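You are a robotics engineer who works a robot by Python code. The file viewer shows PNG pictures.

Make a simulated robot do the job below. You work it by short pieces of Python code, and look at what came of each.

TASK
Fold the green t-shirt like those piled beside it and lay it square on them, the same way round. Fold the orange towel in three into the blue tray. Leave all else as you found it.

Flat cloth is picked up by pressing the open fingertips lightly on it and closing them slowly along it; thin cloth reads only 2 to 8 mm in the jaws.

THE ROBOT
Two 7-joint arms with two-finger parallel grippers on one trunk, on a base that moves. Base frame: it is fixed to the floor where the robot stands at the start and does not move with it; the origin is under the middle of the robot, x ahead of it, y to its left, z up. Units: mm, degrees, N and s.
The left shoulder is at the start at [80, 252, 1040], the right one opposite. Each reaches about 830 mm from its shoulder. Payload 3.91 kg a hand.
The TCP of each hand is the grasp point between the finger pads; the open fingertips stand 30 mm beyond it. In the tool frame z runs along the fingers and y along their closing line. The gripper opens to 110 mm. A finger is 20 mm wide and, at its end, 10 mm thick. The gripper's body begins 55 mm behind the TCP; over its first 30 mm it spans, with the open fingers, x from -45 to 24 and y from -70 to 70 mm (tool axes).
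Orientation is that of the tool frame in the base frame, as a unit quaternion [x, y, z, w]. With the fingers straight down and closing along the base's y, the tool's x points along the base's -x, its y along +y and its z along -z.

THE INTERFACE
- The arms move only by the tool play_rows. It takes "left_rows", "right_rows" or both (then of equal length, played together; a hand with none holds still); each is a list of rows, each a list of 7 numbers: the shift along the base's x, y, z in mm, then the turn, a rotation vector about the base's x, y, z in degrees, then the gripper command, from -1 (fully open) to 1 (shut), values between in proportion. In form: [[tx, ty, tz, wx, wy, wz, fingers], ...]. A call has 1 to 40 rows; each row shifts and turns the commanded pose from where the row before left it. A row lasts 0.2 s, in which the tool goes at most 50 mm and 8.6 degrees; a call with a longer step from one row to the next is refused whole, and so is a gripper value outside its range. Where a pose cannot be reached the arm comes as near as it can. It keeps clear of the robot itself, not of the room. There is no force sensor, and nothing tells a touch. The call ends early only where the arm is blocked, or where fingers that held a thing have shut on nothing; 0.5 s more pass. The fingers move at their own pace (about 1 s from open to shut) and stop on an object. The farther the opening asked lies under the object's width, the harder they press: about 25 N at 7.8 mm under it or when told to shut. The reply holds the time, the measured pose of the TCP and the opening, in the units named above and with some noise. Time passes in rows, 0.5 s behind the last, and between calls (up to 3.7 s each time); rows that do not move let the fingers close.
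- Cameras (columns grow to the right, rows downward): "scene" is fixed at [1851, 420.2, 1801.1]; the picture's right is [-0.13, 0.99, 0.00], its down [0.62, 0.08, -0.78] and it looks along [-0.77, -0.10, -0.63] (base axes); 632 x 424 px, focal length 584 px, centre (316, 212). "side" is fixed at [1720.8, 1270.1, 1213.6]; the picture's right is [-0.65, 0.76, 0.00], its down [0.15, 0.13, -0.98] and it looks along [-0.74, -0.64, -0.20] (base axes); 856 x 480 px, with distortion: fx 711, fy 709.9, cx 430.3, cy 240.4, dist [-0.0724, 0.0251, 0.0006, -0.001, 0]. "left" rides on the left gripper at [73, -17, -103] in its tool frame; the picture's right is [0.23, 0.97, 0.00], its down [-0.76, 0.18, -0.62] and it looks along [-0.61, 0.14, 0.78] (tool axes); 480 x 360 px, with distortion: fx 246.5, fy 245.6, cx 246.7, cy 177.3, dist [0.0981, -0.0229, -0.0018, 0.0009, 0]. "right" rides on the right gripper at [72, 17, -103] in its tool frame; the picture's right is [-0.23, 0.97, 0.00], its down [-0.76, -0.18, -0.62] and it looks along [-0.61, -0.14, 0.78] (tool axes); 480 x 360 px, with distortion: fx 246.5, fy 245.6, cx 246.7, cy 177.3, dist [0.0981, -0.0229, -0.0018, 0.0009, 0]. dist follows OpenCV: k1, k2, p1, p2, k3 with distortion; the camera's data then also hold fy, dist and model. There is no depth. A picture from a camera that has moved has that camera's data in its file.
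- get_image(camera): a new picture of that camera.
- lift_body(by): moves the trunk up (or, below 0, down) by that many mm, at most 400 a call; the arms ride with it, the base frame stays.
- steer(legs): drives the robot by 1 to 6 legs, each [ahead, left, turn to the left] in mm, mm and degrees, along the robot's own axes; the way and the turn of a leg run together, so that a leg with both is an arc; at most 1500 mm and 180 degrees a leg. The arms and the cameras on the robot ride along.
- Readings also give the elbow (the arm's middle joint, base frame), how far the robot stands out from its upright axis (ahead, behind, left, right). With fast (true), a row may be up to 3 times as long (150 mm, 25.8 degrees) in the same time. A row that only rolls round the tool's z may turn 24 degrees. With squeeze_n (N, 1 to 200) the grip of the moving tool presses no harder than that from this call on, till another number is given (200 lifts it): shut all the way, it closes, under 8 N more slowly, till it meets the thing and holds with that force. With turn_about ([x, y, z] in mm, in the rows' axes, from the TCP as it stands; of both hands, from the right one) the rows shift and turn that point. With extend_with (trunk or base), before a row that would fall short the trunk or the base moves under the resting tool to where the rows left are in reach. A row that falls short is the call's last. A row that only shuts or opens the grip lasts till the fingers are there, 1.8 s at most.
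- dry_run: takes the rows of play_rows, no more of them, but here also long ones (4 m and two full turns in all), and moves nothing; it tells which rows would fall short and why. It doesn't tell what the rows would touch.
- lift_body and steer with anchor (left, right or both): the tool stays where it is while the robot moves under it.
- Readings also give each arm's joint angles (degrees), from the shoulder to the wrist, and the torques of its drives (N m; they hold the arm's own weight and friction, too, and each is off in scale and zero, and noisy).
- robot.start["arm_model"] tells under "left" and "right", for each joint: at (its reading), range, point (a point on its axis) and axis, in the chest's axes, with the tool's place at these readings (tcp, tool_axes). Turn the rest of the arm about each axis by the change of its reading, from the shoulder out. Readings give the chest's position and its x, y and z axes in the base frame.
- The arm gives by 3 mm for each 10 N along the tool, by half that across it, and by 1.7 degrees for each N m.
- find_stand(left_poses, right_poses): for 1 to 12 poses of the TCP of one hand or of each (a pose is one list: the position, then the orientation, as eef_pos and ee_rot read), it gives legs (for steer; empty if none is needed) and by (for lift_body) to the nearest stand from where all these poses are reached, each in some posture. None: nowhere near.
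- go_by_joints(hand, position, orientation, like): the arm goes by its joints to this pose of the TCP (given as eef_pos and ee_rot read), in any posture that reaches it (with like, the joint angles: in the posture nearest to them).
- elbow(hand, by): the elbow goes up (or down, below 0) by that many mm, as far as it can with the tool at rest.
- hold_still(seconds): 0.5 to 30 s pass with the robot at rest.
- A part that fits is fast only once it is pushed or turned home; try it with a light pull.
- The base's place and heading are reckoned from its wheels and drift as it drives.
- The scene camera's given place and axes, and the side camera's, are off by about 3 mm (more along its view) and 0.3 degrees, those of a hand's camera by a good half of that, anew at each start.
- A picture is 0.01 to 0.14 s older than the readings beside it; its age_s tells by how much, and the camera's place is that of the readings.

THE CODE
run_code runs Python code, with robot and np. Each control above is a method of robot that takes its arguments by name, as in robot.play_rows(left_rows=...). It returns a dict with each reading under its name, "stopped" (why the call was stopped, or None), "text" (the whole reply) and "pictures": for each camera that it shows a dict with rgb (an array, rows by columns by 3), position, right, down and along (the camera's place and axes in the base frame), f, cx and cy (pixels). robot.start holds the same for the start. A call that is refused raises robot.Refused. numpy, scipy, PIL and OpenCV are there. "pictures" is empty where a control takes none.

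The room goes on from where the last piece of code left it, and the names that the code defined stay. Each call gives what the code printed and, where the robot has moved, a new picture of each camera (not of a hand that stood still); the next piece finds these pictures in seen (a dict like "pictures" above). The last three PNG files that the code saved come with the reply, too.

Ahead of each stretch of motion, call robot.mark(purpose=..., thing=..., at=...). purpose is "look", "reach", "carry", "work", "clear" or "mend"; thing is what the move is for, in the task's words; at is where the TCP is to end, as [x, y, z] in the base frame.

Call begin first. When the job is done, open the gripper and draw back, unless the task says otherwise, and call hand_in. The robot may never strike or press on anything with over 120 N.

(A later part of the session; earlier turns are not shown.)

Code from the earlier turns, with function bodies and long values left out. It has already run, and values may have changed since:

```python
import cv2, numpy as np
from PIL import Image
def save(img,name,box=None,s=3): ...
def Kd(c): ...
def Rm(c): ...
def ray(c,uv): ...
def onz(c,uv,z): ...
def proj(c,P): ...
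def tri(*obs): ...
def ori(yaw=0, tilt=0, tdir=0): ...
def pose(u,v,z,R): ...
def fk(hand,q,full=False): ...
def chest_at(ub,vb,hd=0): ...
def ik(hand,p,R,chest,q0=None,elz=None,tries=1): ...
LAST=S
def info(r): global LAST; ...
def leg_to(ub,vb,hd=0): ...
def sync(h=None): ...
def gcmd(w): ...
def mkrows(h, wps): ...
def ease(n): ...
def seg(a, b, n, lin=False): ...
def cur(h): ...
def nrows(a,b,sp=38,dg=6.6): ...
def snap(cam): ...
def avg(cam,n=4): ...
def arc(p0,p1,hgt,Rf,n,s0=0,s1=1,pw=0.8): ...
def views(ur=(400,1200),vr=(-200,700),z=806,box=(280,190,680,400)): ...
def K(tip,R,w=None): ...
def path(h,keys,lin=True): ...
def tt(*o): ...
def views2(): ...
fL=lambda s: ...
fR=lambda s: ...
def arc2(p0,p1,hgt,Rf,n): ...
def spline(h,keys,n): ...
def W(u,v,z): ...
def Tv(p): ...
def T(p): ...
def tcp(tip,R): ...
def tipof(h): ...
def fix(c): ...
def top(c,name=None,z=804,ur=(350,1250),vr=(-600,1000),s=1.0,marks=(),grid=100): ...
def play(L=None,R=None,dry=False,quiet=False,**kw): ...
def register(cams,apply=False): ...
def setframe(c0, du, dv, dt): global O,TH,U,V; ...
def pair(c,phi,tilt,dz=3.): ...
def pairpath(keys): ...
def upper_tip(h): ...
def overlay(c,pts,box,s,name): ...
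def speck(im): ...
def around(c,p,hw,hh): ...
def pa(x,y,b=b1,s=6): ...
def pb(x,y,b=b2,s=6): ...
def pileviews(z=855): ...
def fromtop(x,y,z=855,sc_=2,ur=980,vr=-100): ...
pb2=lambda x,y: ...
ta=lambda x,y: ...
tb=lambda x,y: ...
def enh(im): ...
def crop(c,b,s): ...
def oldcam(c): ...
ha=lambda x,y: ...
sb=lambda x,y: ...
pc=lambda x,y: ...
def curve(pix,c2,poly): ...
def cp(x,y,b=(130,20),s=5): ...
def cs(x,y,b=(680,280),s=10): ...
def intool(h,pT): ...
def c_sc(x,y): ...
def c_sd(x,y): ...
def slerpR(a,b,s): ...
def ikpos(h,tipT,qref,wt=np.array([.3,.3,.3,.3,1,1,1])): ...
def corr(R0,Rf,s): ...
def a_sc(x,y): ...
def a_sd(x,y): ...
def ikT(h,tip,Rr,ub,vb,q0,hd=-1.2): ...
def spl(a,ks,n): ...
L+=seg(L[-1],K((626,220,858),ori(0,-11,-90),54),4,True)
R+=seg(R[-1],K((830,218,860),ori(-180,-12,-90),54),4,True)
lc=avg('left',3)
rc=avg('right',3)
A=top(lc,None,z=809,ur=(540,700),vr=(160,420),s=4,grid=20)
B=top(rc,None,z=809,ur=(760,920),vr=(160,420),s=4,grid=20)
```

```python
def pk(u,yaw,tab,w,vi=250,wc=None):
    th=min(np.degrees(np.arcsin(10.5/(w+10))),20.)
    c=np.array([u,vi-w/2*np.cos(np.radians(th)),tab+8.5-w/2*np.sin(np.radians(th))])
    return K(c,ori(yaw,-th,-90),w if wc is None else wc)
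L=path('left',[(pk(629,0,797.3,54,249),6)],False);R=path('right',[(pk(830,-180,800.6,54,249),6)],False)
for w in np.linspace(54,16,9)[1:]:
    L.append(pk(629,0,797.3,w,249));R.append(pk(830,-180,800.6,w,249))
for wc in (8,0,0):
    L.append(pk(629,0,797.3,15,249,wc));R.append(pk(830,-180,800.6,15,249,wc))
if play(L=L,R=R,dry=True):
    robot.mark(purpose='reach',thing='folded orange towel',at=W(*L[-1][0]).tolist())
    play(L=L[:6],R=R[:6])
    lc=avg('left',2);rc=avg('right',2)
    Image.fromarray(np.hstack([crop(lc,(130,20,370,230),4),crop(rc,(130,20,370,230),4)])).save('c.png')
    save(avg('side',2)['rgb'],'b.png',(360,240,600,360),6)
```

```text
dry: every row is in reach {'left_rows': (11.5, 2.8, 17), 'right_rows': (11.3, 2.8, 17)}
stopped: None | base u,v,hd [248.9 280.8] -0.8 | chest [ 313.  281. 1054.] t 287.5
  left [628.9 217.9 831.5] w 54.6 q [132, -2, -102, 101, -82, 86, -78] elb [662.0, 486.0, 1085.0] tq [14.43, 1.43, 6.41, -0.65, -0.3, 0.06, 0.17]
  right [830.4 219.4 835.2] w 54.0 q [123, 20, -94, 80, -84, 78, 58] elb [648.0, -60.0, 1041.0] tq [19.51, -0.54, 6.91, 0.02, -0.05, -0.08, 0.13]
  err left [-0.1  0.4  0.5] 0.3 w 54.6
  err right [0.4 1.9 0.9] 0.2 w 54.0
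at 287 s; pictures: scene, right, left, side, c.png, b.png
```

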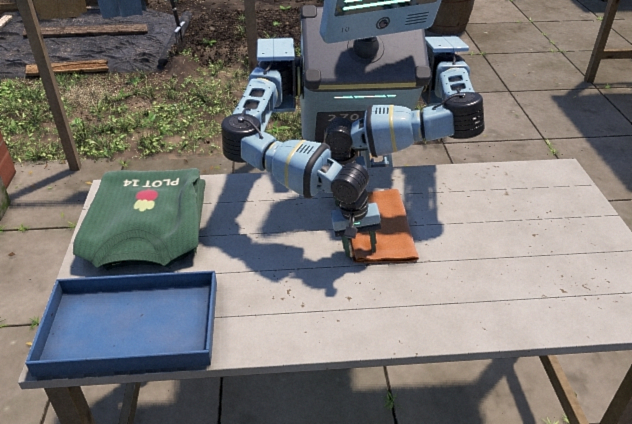

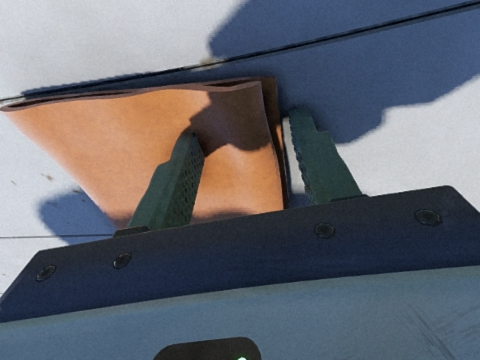

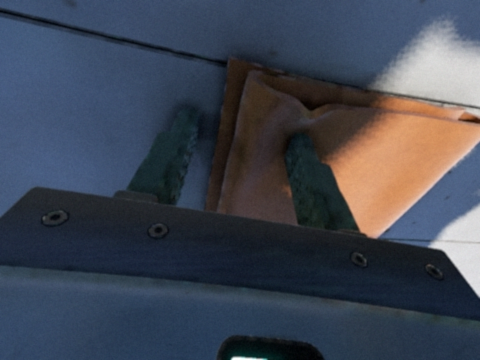

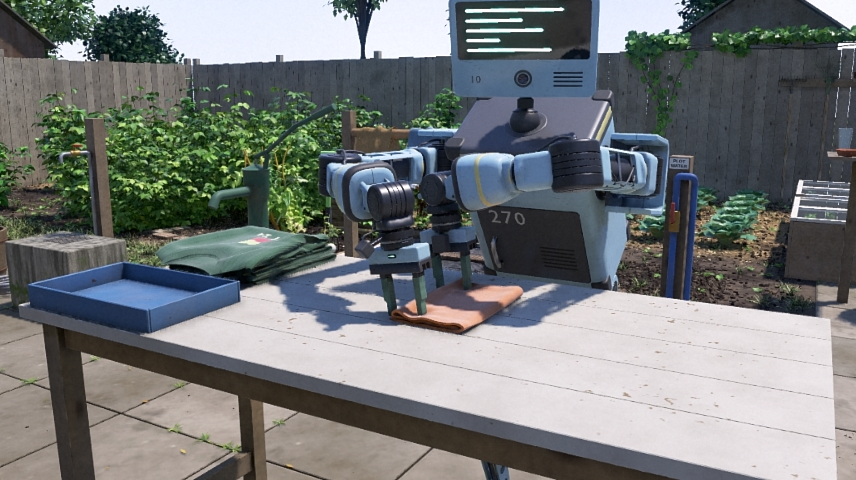

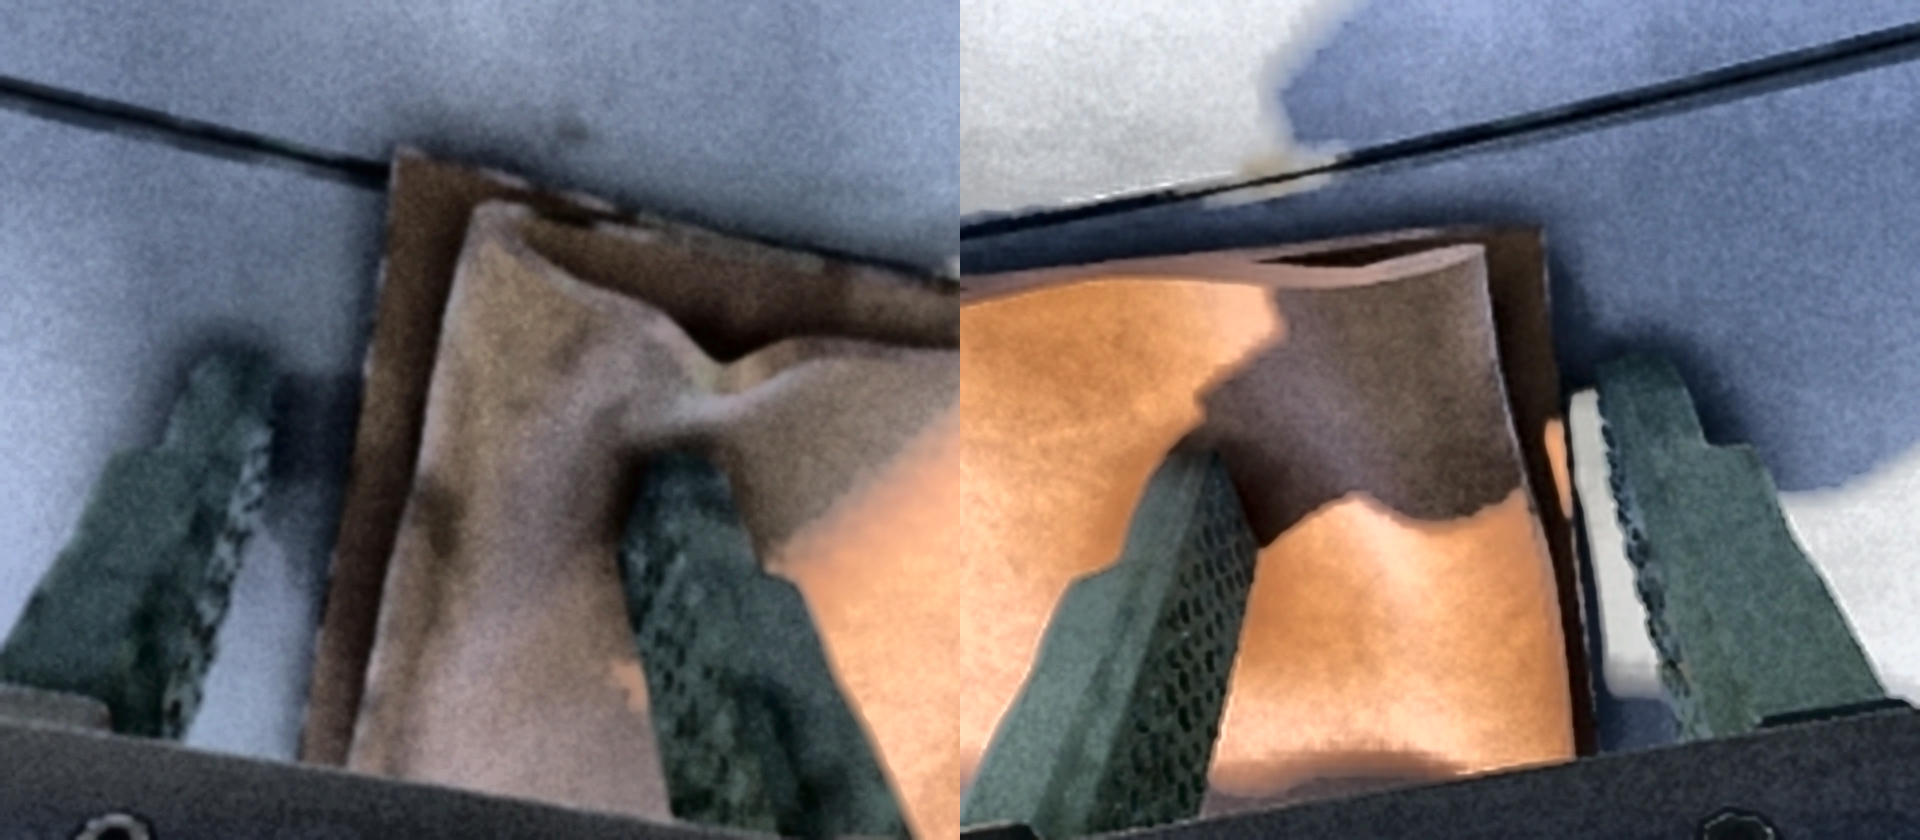

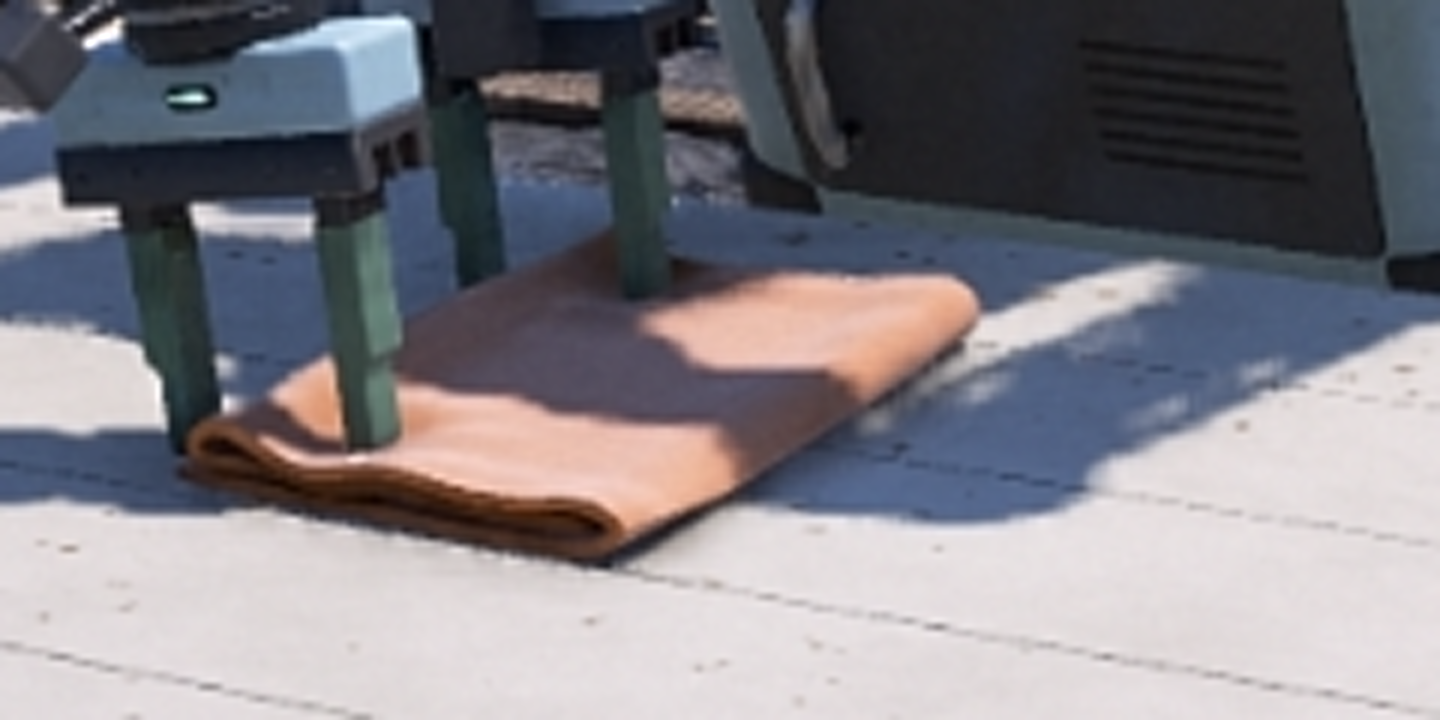

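```python
L=[];R=[]
for w in np.linspace(54,16,10)[1:]:
    L.append(pk(629,0,796.2,w,249));R.append(pk(830,-180,799.7,w,249))
for wc in (8,0,0):
    L.append(pk(629,0,796.2,15,249,wc));R.append(pk(830,-180,799.7,15,249,wc))
play(L=L,R=R)
lc=avg('left',3);rc=avg('right',3)
Image.fromarray(np.hstack([crop(lc,(130,20,370,230),4),crop(rc,(130,20,370,230),4)])).save('c.png')
save(avg('side',2)['rgb'],'b.png',(360,240,600,360),6)
```

```text
stopped: None | base u,v,hd [248.9 280.8] -0.8 | chest [ 313.  281. 1054.] t 290.6
  left [628.9 231.5 831.8] w 10.4 q [133, -6, -104, 97, -78, 94, -79] elb [658.0, 464.0, 1089.0] tq [13.61, 2.47, 5.54, -0.86, -0.09, 0.3, 0.15]
  right [830.2 233.6 836.1] w 11.5 q [120, 23, -89, 82, -82, 72, 56] elb [642.0, -76.0, 1023.0] tq [18.76, -1.33, 6.52, 0.24, 0.08, -0.39, 0.15]
  err left [-0.1 -0.2  1.5] 0.3 w 10.4
  err right [0.2 1.9 2.3] 0.3 w 11.5
at 291 s; pictures: scene, right, left, side, c.png, b.png
```

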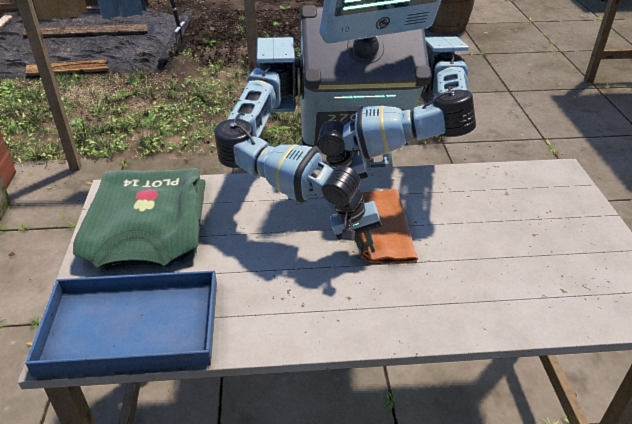

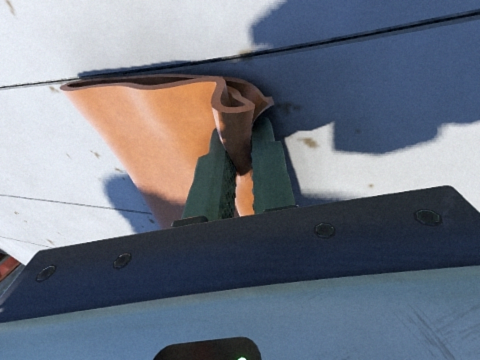

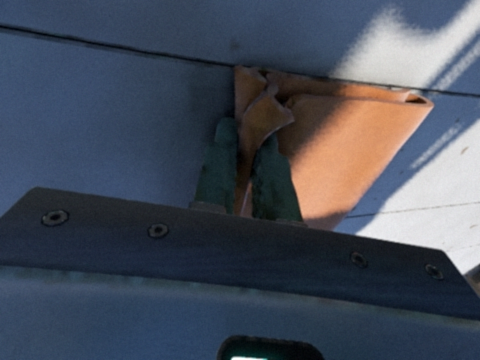

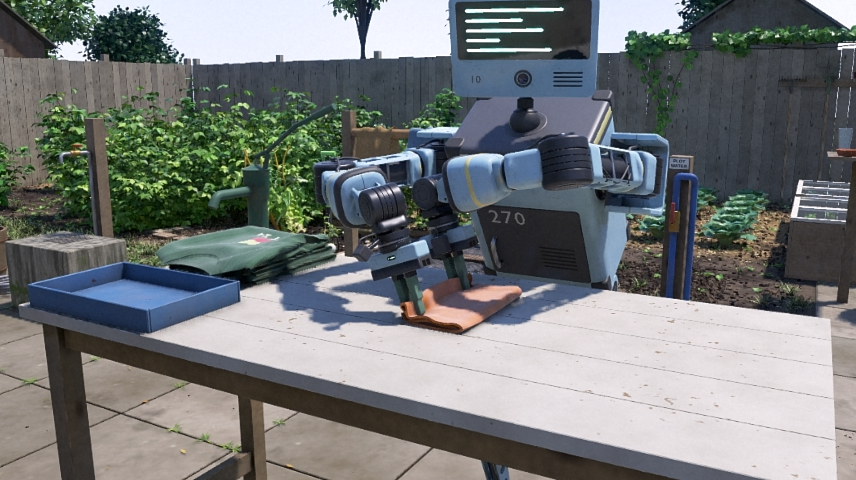

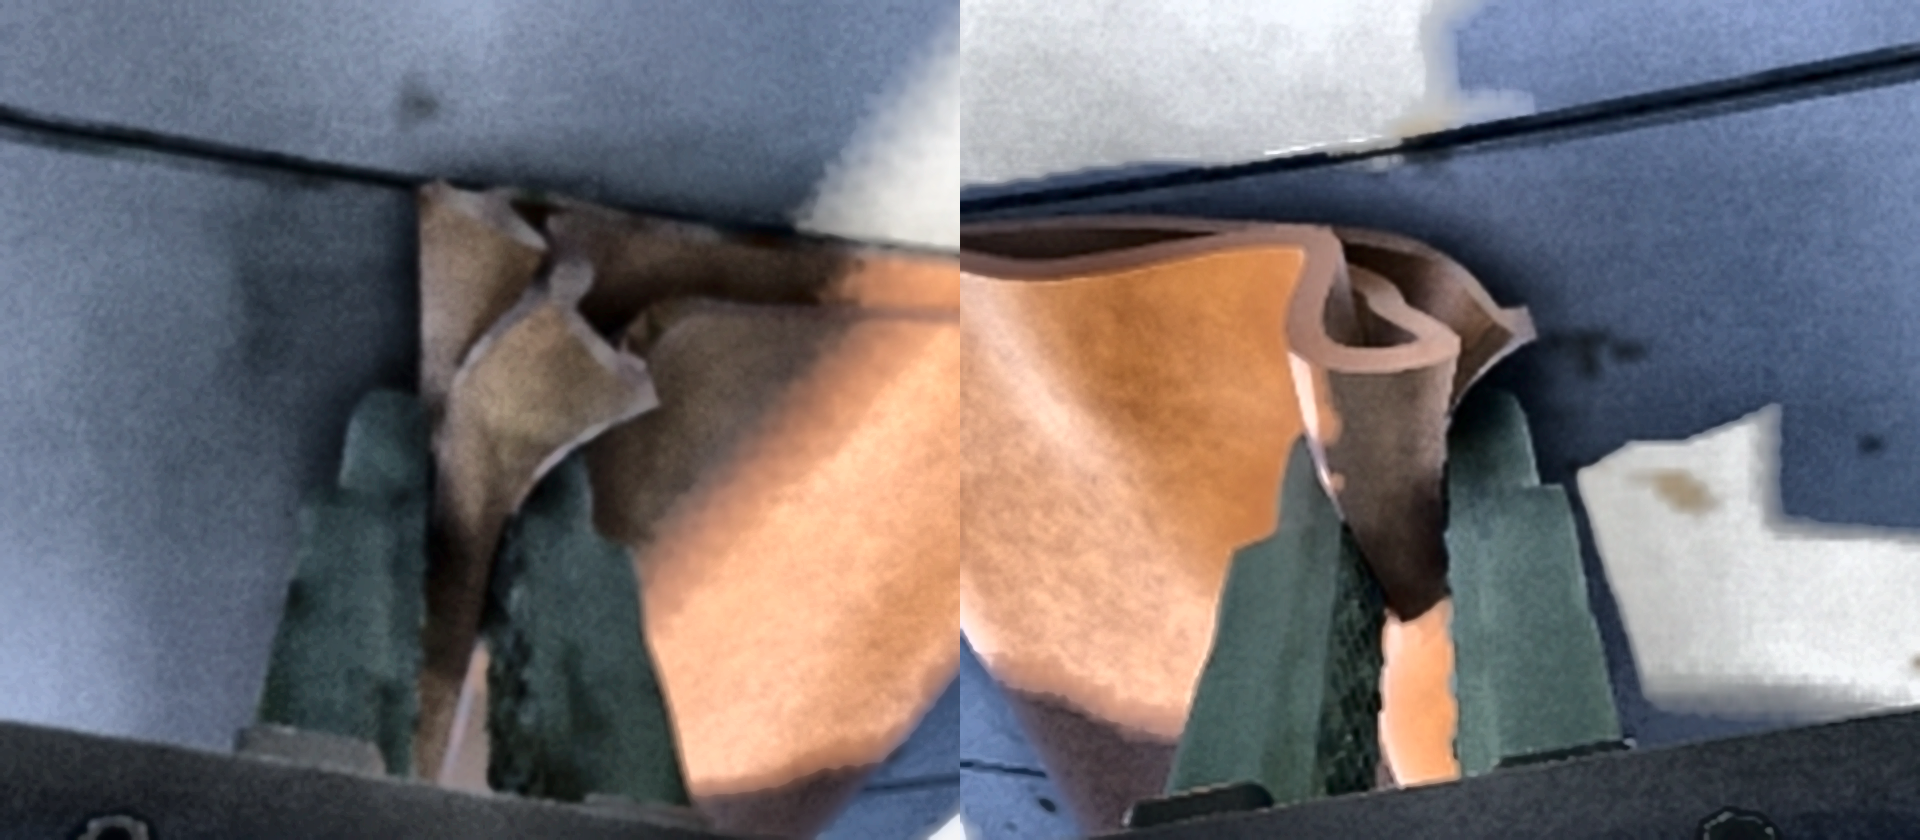

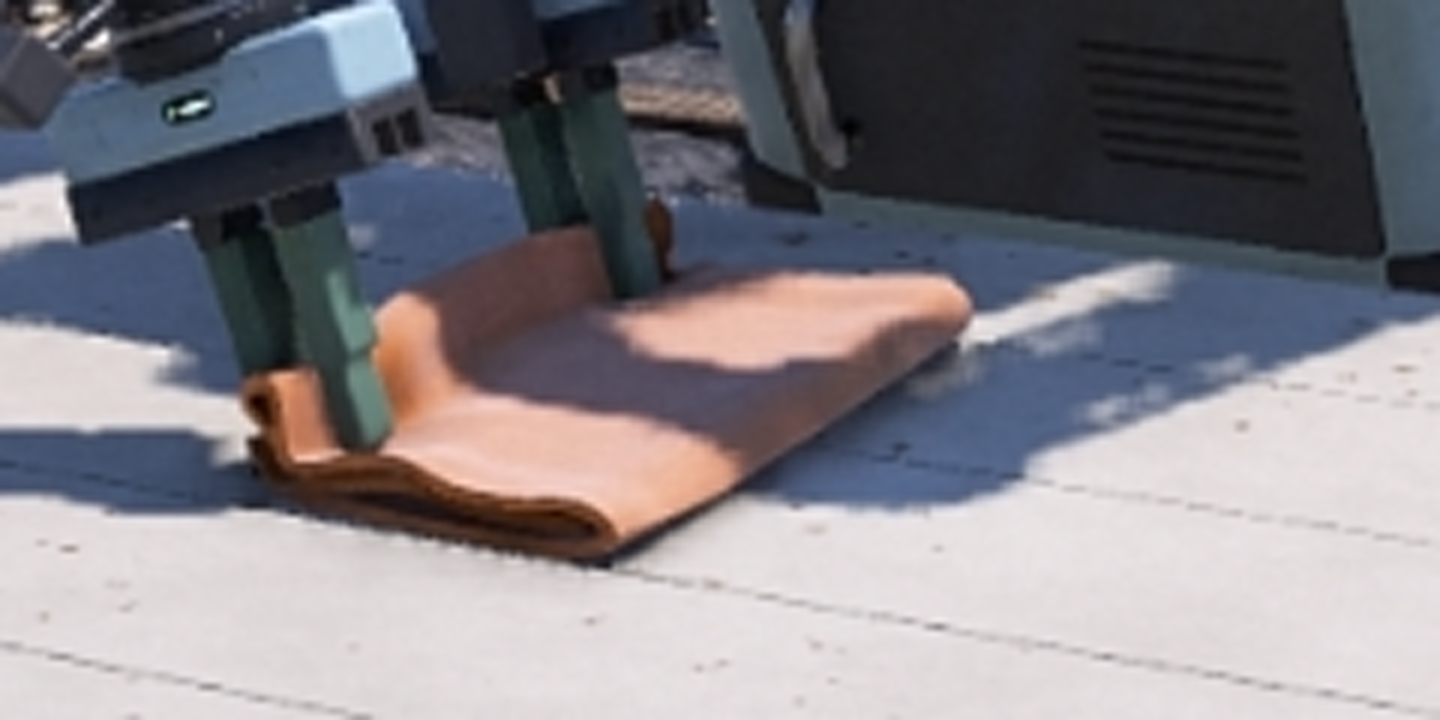

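```python
print(robot.start['text'][:3000])
print(LAST['stands out'])
sd=fix(avg('side',3));sc=fix(avg('scene',4))
Image.fromarray(crop(sd,(0,240,560,480),3)).save('a.png')
Image.fromarray(crop(sc,(0,240,250,424),6)).save('b.png')
top(sc,'c.png',z=846,ur=(820,1180),vr=(-540,-80),s=2.6,grid=20)
```

```text
clock: 0.0
left_eef_pos: [312.2, 390.2, 1007.8]
left_ee_rot: [-0.003, 1.0, -0.003, -0.003]
left_gripper_width: 110.0
left_joint angles: [57.5, 112.4, -1.5, 132.5, 121.5, -92.8, 38.5]
left_joint torques: [4.24, 11.59, 5.56, -3.37, -0.27, 0.18, 0.15]
left_elbow: [56.8, 560.0, 1166.8]
right_eef_pos: [297.2, 17.9, 1070.6]
right_ee_rot: [0.003, 1.0, 0.004, -0.001]
right_gripper_width: 110.0
right_joint angles: [150.3, 9.0, -72.4, 111.6, -57.1, 98.2, -70.3]
right_joint torques: [14.12, 1.36, 6.7, -3.36, 0.03, -0.05, 0.17]
right_elbow: [374.0, -276.1, 1198.0]
trunk travel left (down, up): [-302.0, 213.0]
robot x, y, heading: [1.3, -2.6, -0.0]
stands out: [450.0, 320.0, 640.0, 340.0]
chest position: [63.9, 0.1, 1051.5]
chest axes: [[0.8336, 0.0, -0.5523], [0.0, 1.0, 0.0], [0.5523, 0.0, 0.8336]]
[680.0, 320.0, 310.0, 420.0]
at 291 s; pictures: a.png, b.png, c.png
```

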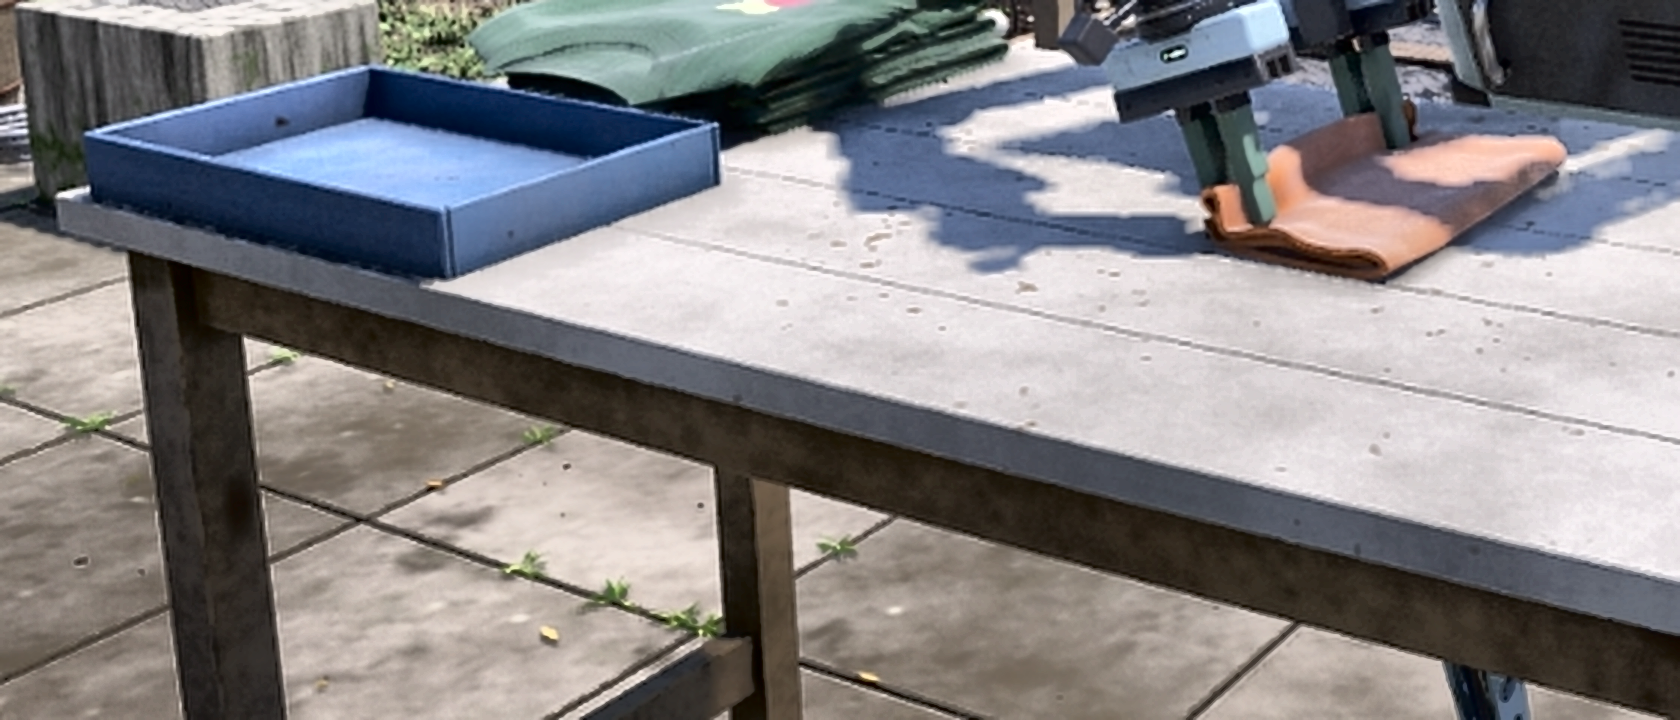

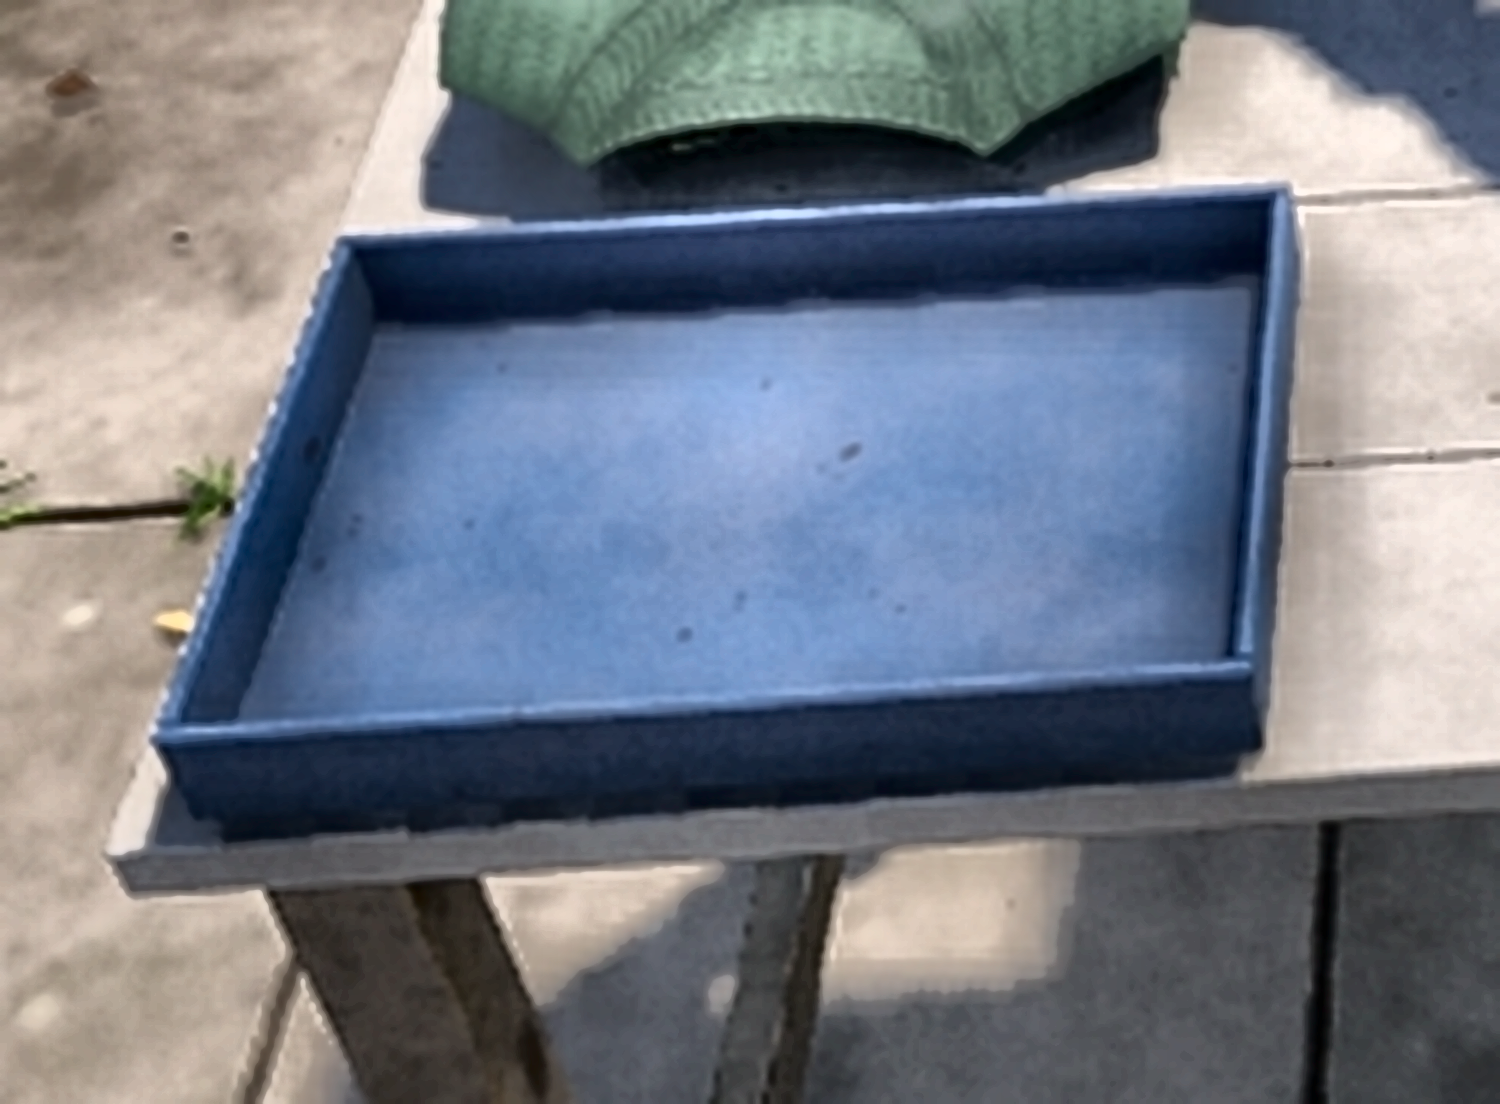

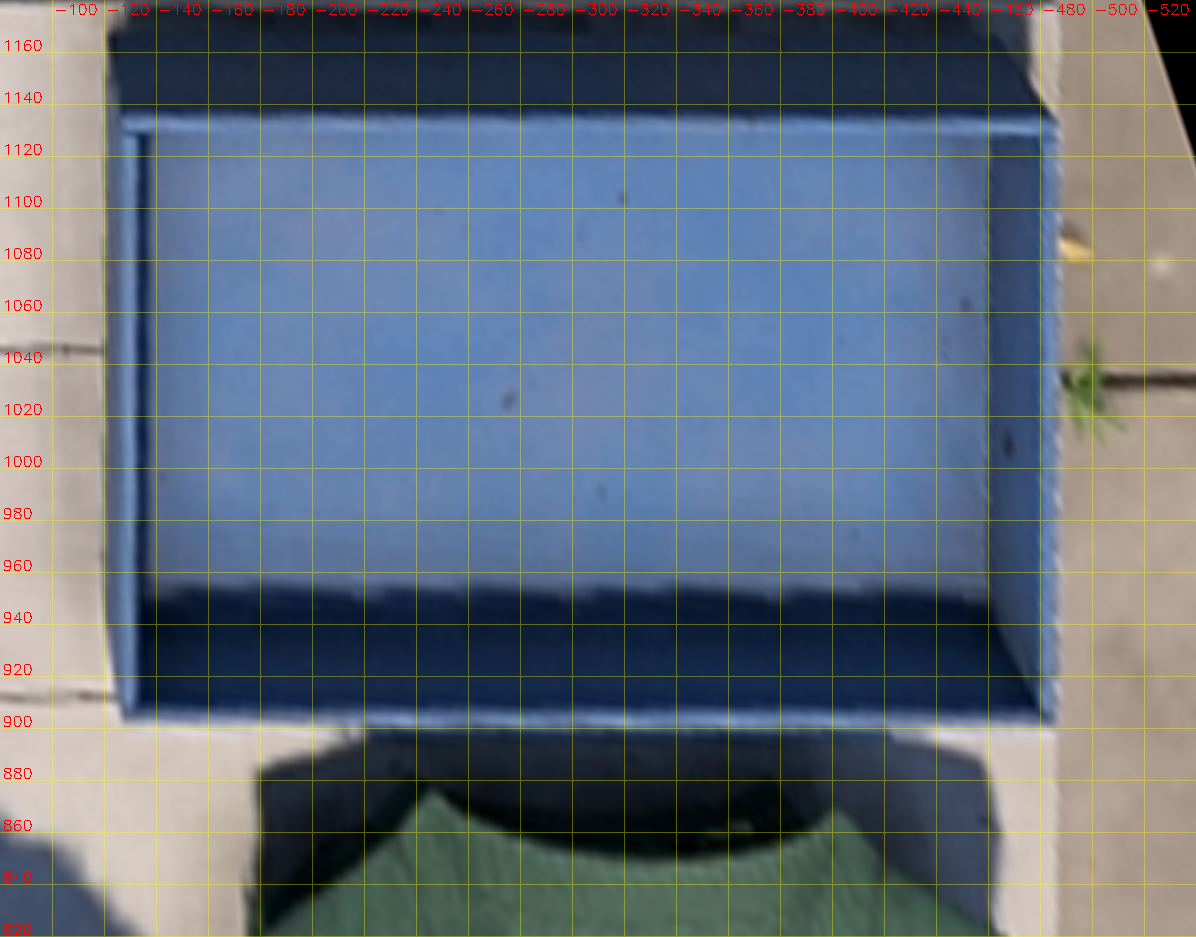

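```python
def atv(c,px,v):
    p,d=ray(c,px);pT=T(p);dT=Tv(d);return (pT+dT*(v-pT[1])/dT[1]).round(0)
def atu(c,px,u):
    p,d=ray(c,px);pT=T(p);dT=Tv(d);return (pT+dT*(u-pT[0])/dT[0]).round(0)
S=lambda x,y:(x/3-.5,240+y/3-.5)
C_=lambda x,y:(x/6-.5,240+y/6-.5)
# far leg: vertical edges
for nm,a,b in [('far -v+u edge',(140,400),(300,960)),('far +v+u edge',(188,400),(440,960)),('far +v-u edge',(248,400),(520,970))]:
    p1,d1_=ray(sd,S(*a));p2,d2_=ray(sc,C_(*b));p1,p2=T(p1),T(p2);d1_,d2_=Tv(d1_),Tv(d2_)
    t=np.linalg.solve(np.array([d1_[:2],-d2_[:2]]).T,p2[:2]-p1[:2]);print(nm,(p1+d1_*t[0]).round(0))
for px in [(720,560),(757,560),(795,560)]: print(px,[atv(sd,S(*px),v) for v in (-470,-420,-400)])
for px in [(1450,680),(1525,700)]: print(px,[T(onz(sd,S(*px),z)).round(0) for z in (100,200,300)])
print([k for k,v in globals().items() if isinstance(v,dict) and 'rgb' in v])
p0_=robot.start['pictures'];print(p0_.keys())
Image.fromarray(crop(p0_['side'],(200,300,700,480),3)).save('a.png')
Image.fromarray(crop(p0_['scene'],(100,0,450,200),4)).save('b.png')
```

```text
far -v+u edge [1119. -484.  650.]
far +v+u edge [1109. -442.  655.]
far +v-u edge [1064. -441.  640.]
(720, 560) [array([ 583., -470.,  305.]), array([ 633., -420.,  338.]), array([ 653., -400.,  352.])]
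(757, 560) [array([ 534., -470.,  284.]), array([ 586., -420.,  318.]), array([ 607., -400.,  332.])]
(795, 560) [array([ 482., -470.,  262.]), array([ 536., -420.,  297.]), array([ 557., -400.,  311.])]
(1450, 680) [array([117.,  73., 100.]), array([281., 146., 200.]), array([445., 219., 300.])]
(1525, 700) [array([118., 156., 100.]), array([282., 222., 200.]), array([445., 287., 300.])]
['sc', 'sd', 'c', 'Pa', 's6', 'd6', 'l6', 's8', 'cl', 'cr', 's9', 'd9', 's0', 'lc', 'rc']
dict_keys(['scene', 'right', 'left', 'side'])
at 291 s; pictures: a.png, b.png
```

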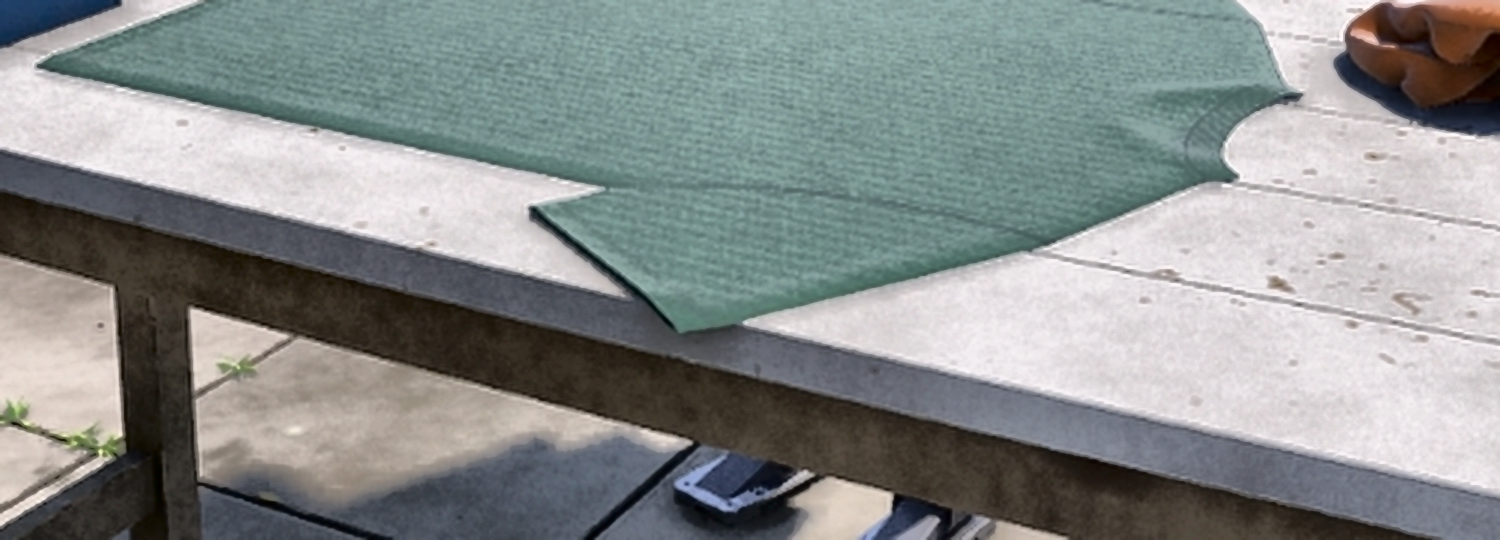

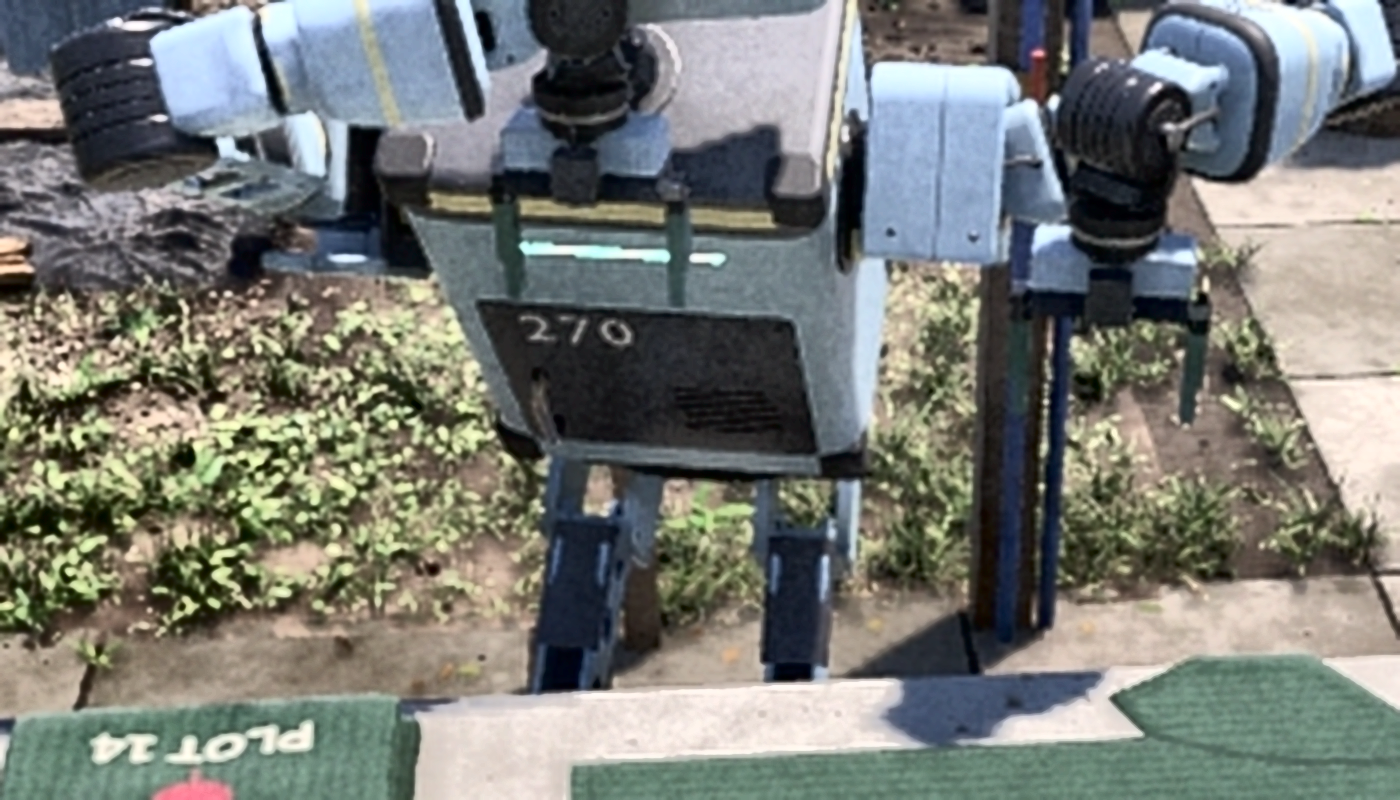

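```python
s0d=p0_['side'];s0c=p0_['scene']
for px in [(675,495),(730,520),(815,485),(860,535)]:
    print(px,onz(s0d,(200+px[0]/3,300+px[1]/3),20).round(0))
# knees / thighs in start frame (assume y=+-100)
for px in [(540,650),(600,660),(770,665),(828,665),(560,520),(800,525),(500,440),(860,470)]:
    p,d=ray(s0c,(100+px[0]/4,px[1]/4));print(px,[(p+d*(x-p[0])/d[0]).round(0) for x in (50,150,250)])
# IK for candidate stands
for ub,vb in [(330,-255),(310,-255),(345,-255)]:
    for tip,tl in [((1098,965),40),((968,832),25)]:
        print(ub,vb,tip,tl,ikT('left',(tip[0],-206,tip[1]),ori(-90,tl,0),ub,vb,[140,10,-95,70,-80,80,-20],0),ikT('right',(tip[0],-407,tip[1]),ori(-270,tl,0),ub,vb,[140,10,-95,70,-80,80,140],0))
```

```text
(675, 495) [ 112. -146.   20.]
(730, 520) [113. -66.  20.]
(815, 485) [ -7. -42.  20.]
(860, 535) [47. 60. 20.]
(540, 650) [array([  50., -129.,  550.]), array([150., -99., 619.]), array([250., -68., 689.])]
(600, 660) [array([ 50., -71., 544.]), array([150., -44., 613.]), array([250., -16., 683.])]
(770, 665) [array([ 50.,  94., 552.]), array([150., 112., 622.]), array([250., 130., 691.])]
(828, 665) [array([ 50., 149., 557.]), array([150., 164., 626.]), array([250., 179., 695.])]
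(560, 520) [array([ 50., -97., 696.]), array([150., -69., 757.]), array([250., -40., 818.])]
(800, 525) [array([ 50., 125., 708.]), array([150., 141., 768.]), array([250., 158., 829.])]
(500, 440) [array([  50., -146.,  775.]), array([ 150., -114.,  832.]), array([250., -83., 889.])]
(860, 470) [array([ 50., 180., 768.]), array([150., 193., 825.]), array([250., 206., 883.])]
330 -255 (1098, 965) 40 ([138, 6, -101, 57, -105, 66, 146], np.float64(0.0), [733.0, 7.0, 1121.0]) ([131, 23, -86, 68, -115, 71, 139], np.float64(0.0), [725.0, -605.0, 1084.0])
330 -255 (968, 832) 25 ([143, 12, -120, 86, -94, 59, 167], np.float64(0.1), [726.0, 42.0, 1139.0]) ([116, 33, -81, 95, -118, 83, 152], np.float64(0.0), [702.0, -662.0, 1007.0])
310 -255 (1098, 965) 40 ([134, 3, -94, 47, -109, 67, 139], np.float64(0.1), [718.0, -13.0, 1101.0]) ([129, 19, -81, 61, -118, 71, 134], np.float64(0.0), [712.0, -585.0, 1074.0])
310 -255 (968, 832) 25 ([144, 9, -123, 81, -89, 56, 162], np.float64(0.1), [706.0, 28.0, 1142.0]) ([118, 31, -83, 90, -116, 81, 149], np.float64(0.0), [688.0, -652.0, 1014.0])
345 -255 (1098, 965) 40 ([142, 8, -107, 63, -101, 64, 151], np.float64(0.1), [743.0, 17.0, 1140.0]) ([127, 24, -79, 73, -121, 76, 140], np.float64(0.0), [739.0, -615.0, 1066.0])
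345 -255 (968, 832) 25 ([143, 13, -119, 90, -96, 60, 170], np.float64(0.1), [739.0, 50.0, 1139.0]) ([118, 35, -84, 99, -117, 82, 155], np.float64(0.0), [714.0, -670.0, 1016.0])
at 291 s; pictures: none, as the robot has not moved
```

```python
for ub,vb in [(315,-300)]:
    for tip,tl in [((1098,965),35),((968,832),25)]:
        print(ikT('left',(tip[0],-206,tip[1]),ori(90,tl,0),ub,vb,[140,10,-95,70,-80,80,-30],0),ikT('right',(tip[0],-407,tip[1]),ori(-270,tl,0),ub,vb,[140,10,-95,70,-80,80,140],0))
L=[pk(629,0,799.5,w,250) for w in (24,34,44,54)]
a=L[-1];tl=np.degrees(np.arcsin(10.5/64))
b=K((629,221,852),ori(0,-tl,-90),54)
L+=seg(a,b,3,True)
for yw in np.linspace(0,180,10)[1:]: L.append(K((629,221,852),ori(yw,-tl,-90),54))
if play(L=L,dry=True):
    robot.mark(purpose='mend',thing='folded orange towel, left grip turned for the wrist',at=W(*L[-1][0]).tolist())
    play(L=L)
    lc=avg('left',3)
    top(lc,'c.png',z=805,ur=(540,720),vr=(160,400),s=5,grid=20)
    save(avg('side',2)['rgb'],'b.png',(360,240,600,360),6)
```

```text
([133, 8, -88, 48, -108, 72, -47], np.float64(0.0), [723.0, -29.0, 1096.0]) ([131, 11, -84, 51, -111, 74, 132], np.float64(0.0), [723.0, -581.0, 1089.0])
([125, 23, -94, 87, -111, 76, -23], np.float64(0.0), [713.0, 56.0, 1047.0]) ([119, 25, -85, 88, -116, 81, 154], np.float64(0.0), [707.0, -666.0, 1019.0])
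dry: every row is in reach {'left_rows': (16.2, 20.0, 16)}
stopped: None | base u,v,hd [248.9 280.8] -0.8 | chest [ 312.  281. 1055.] t 294.2
  left [628.9 216.3 880.8] w 53.5 q [153, -6, -112, 100, -62, 72, 94] elb [624.0, 466.0, 1196.0] tq [14.29, 5.23, 6.09, -3.7, -0.31, 0.4, 0.07]
  right [830.3 233.4 835.3] w 11.5 q [120, 23, -89, 82, -82, 72, 56] elb [642.0, -76.0, 1023.0] tq [18.84, -1.09, 6.55, -0.07, -0.01, -0.2, 0.19]
  err left [-0.1  0.2 -0.8] 0.2 w 53.5
at 294 s; pictures: scene, left, side, c.png, b.png
```

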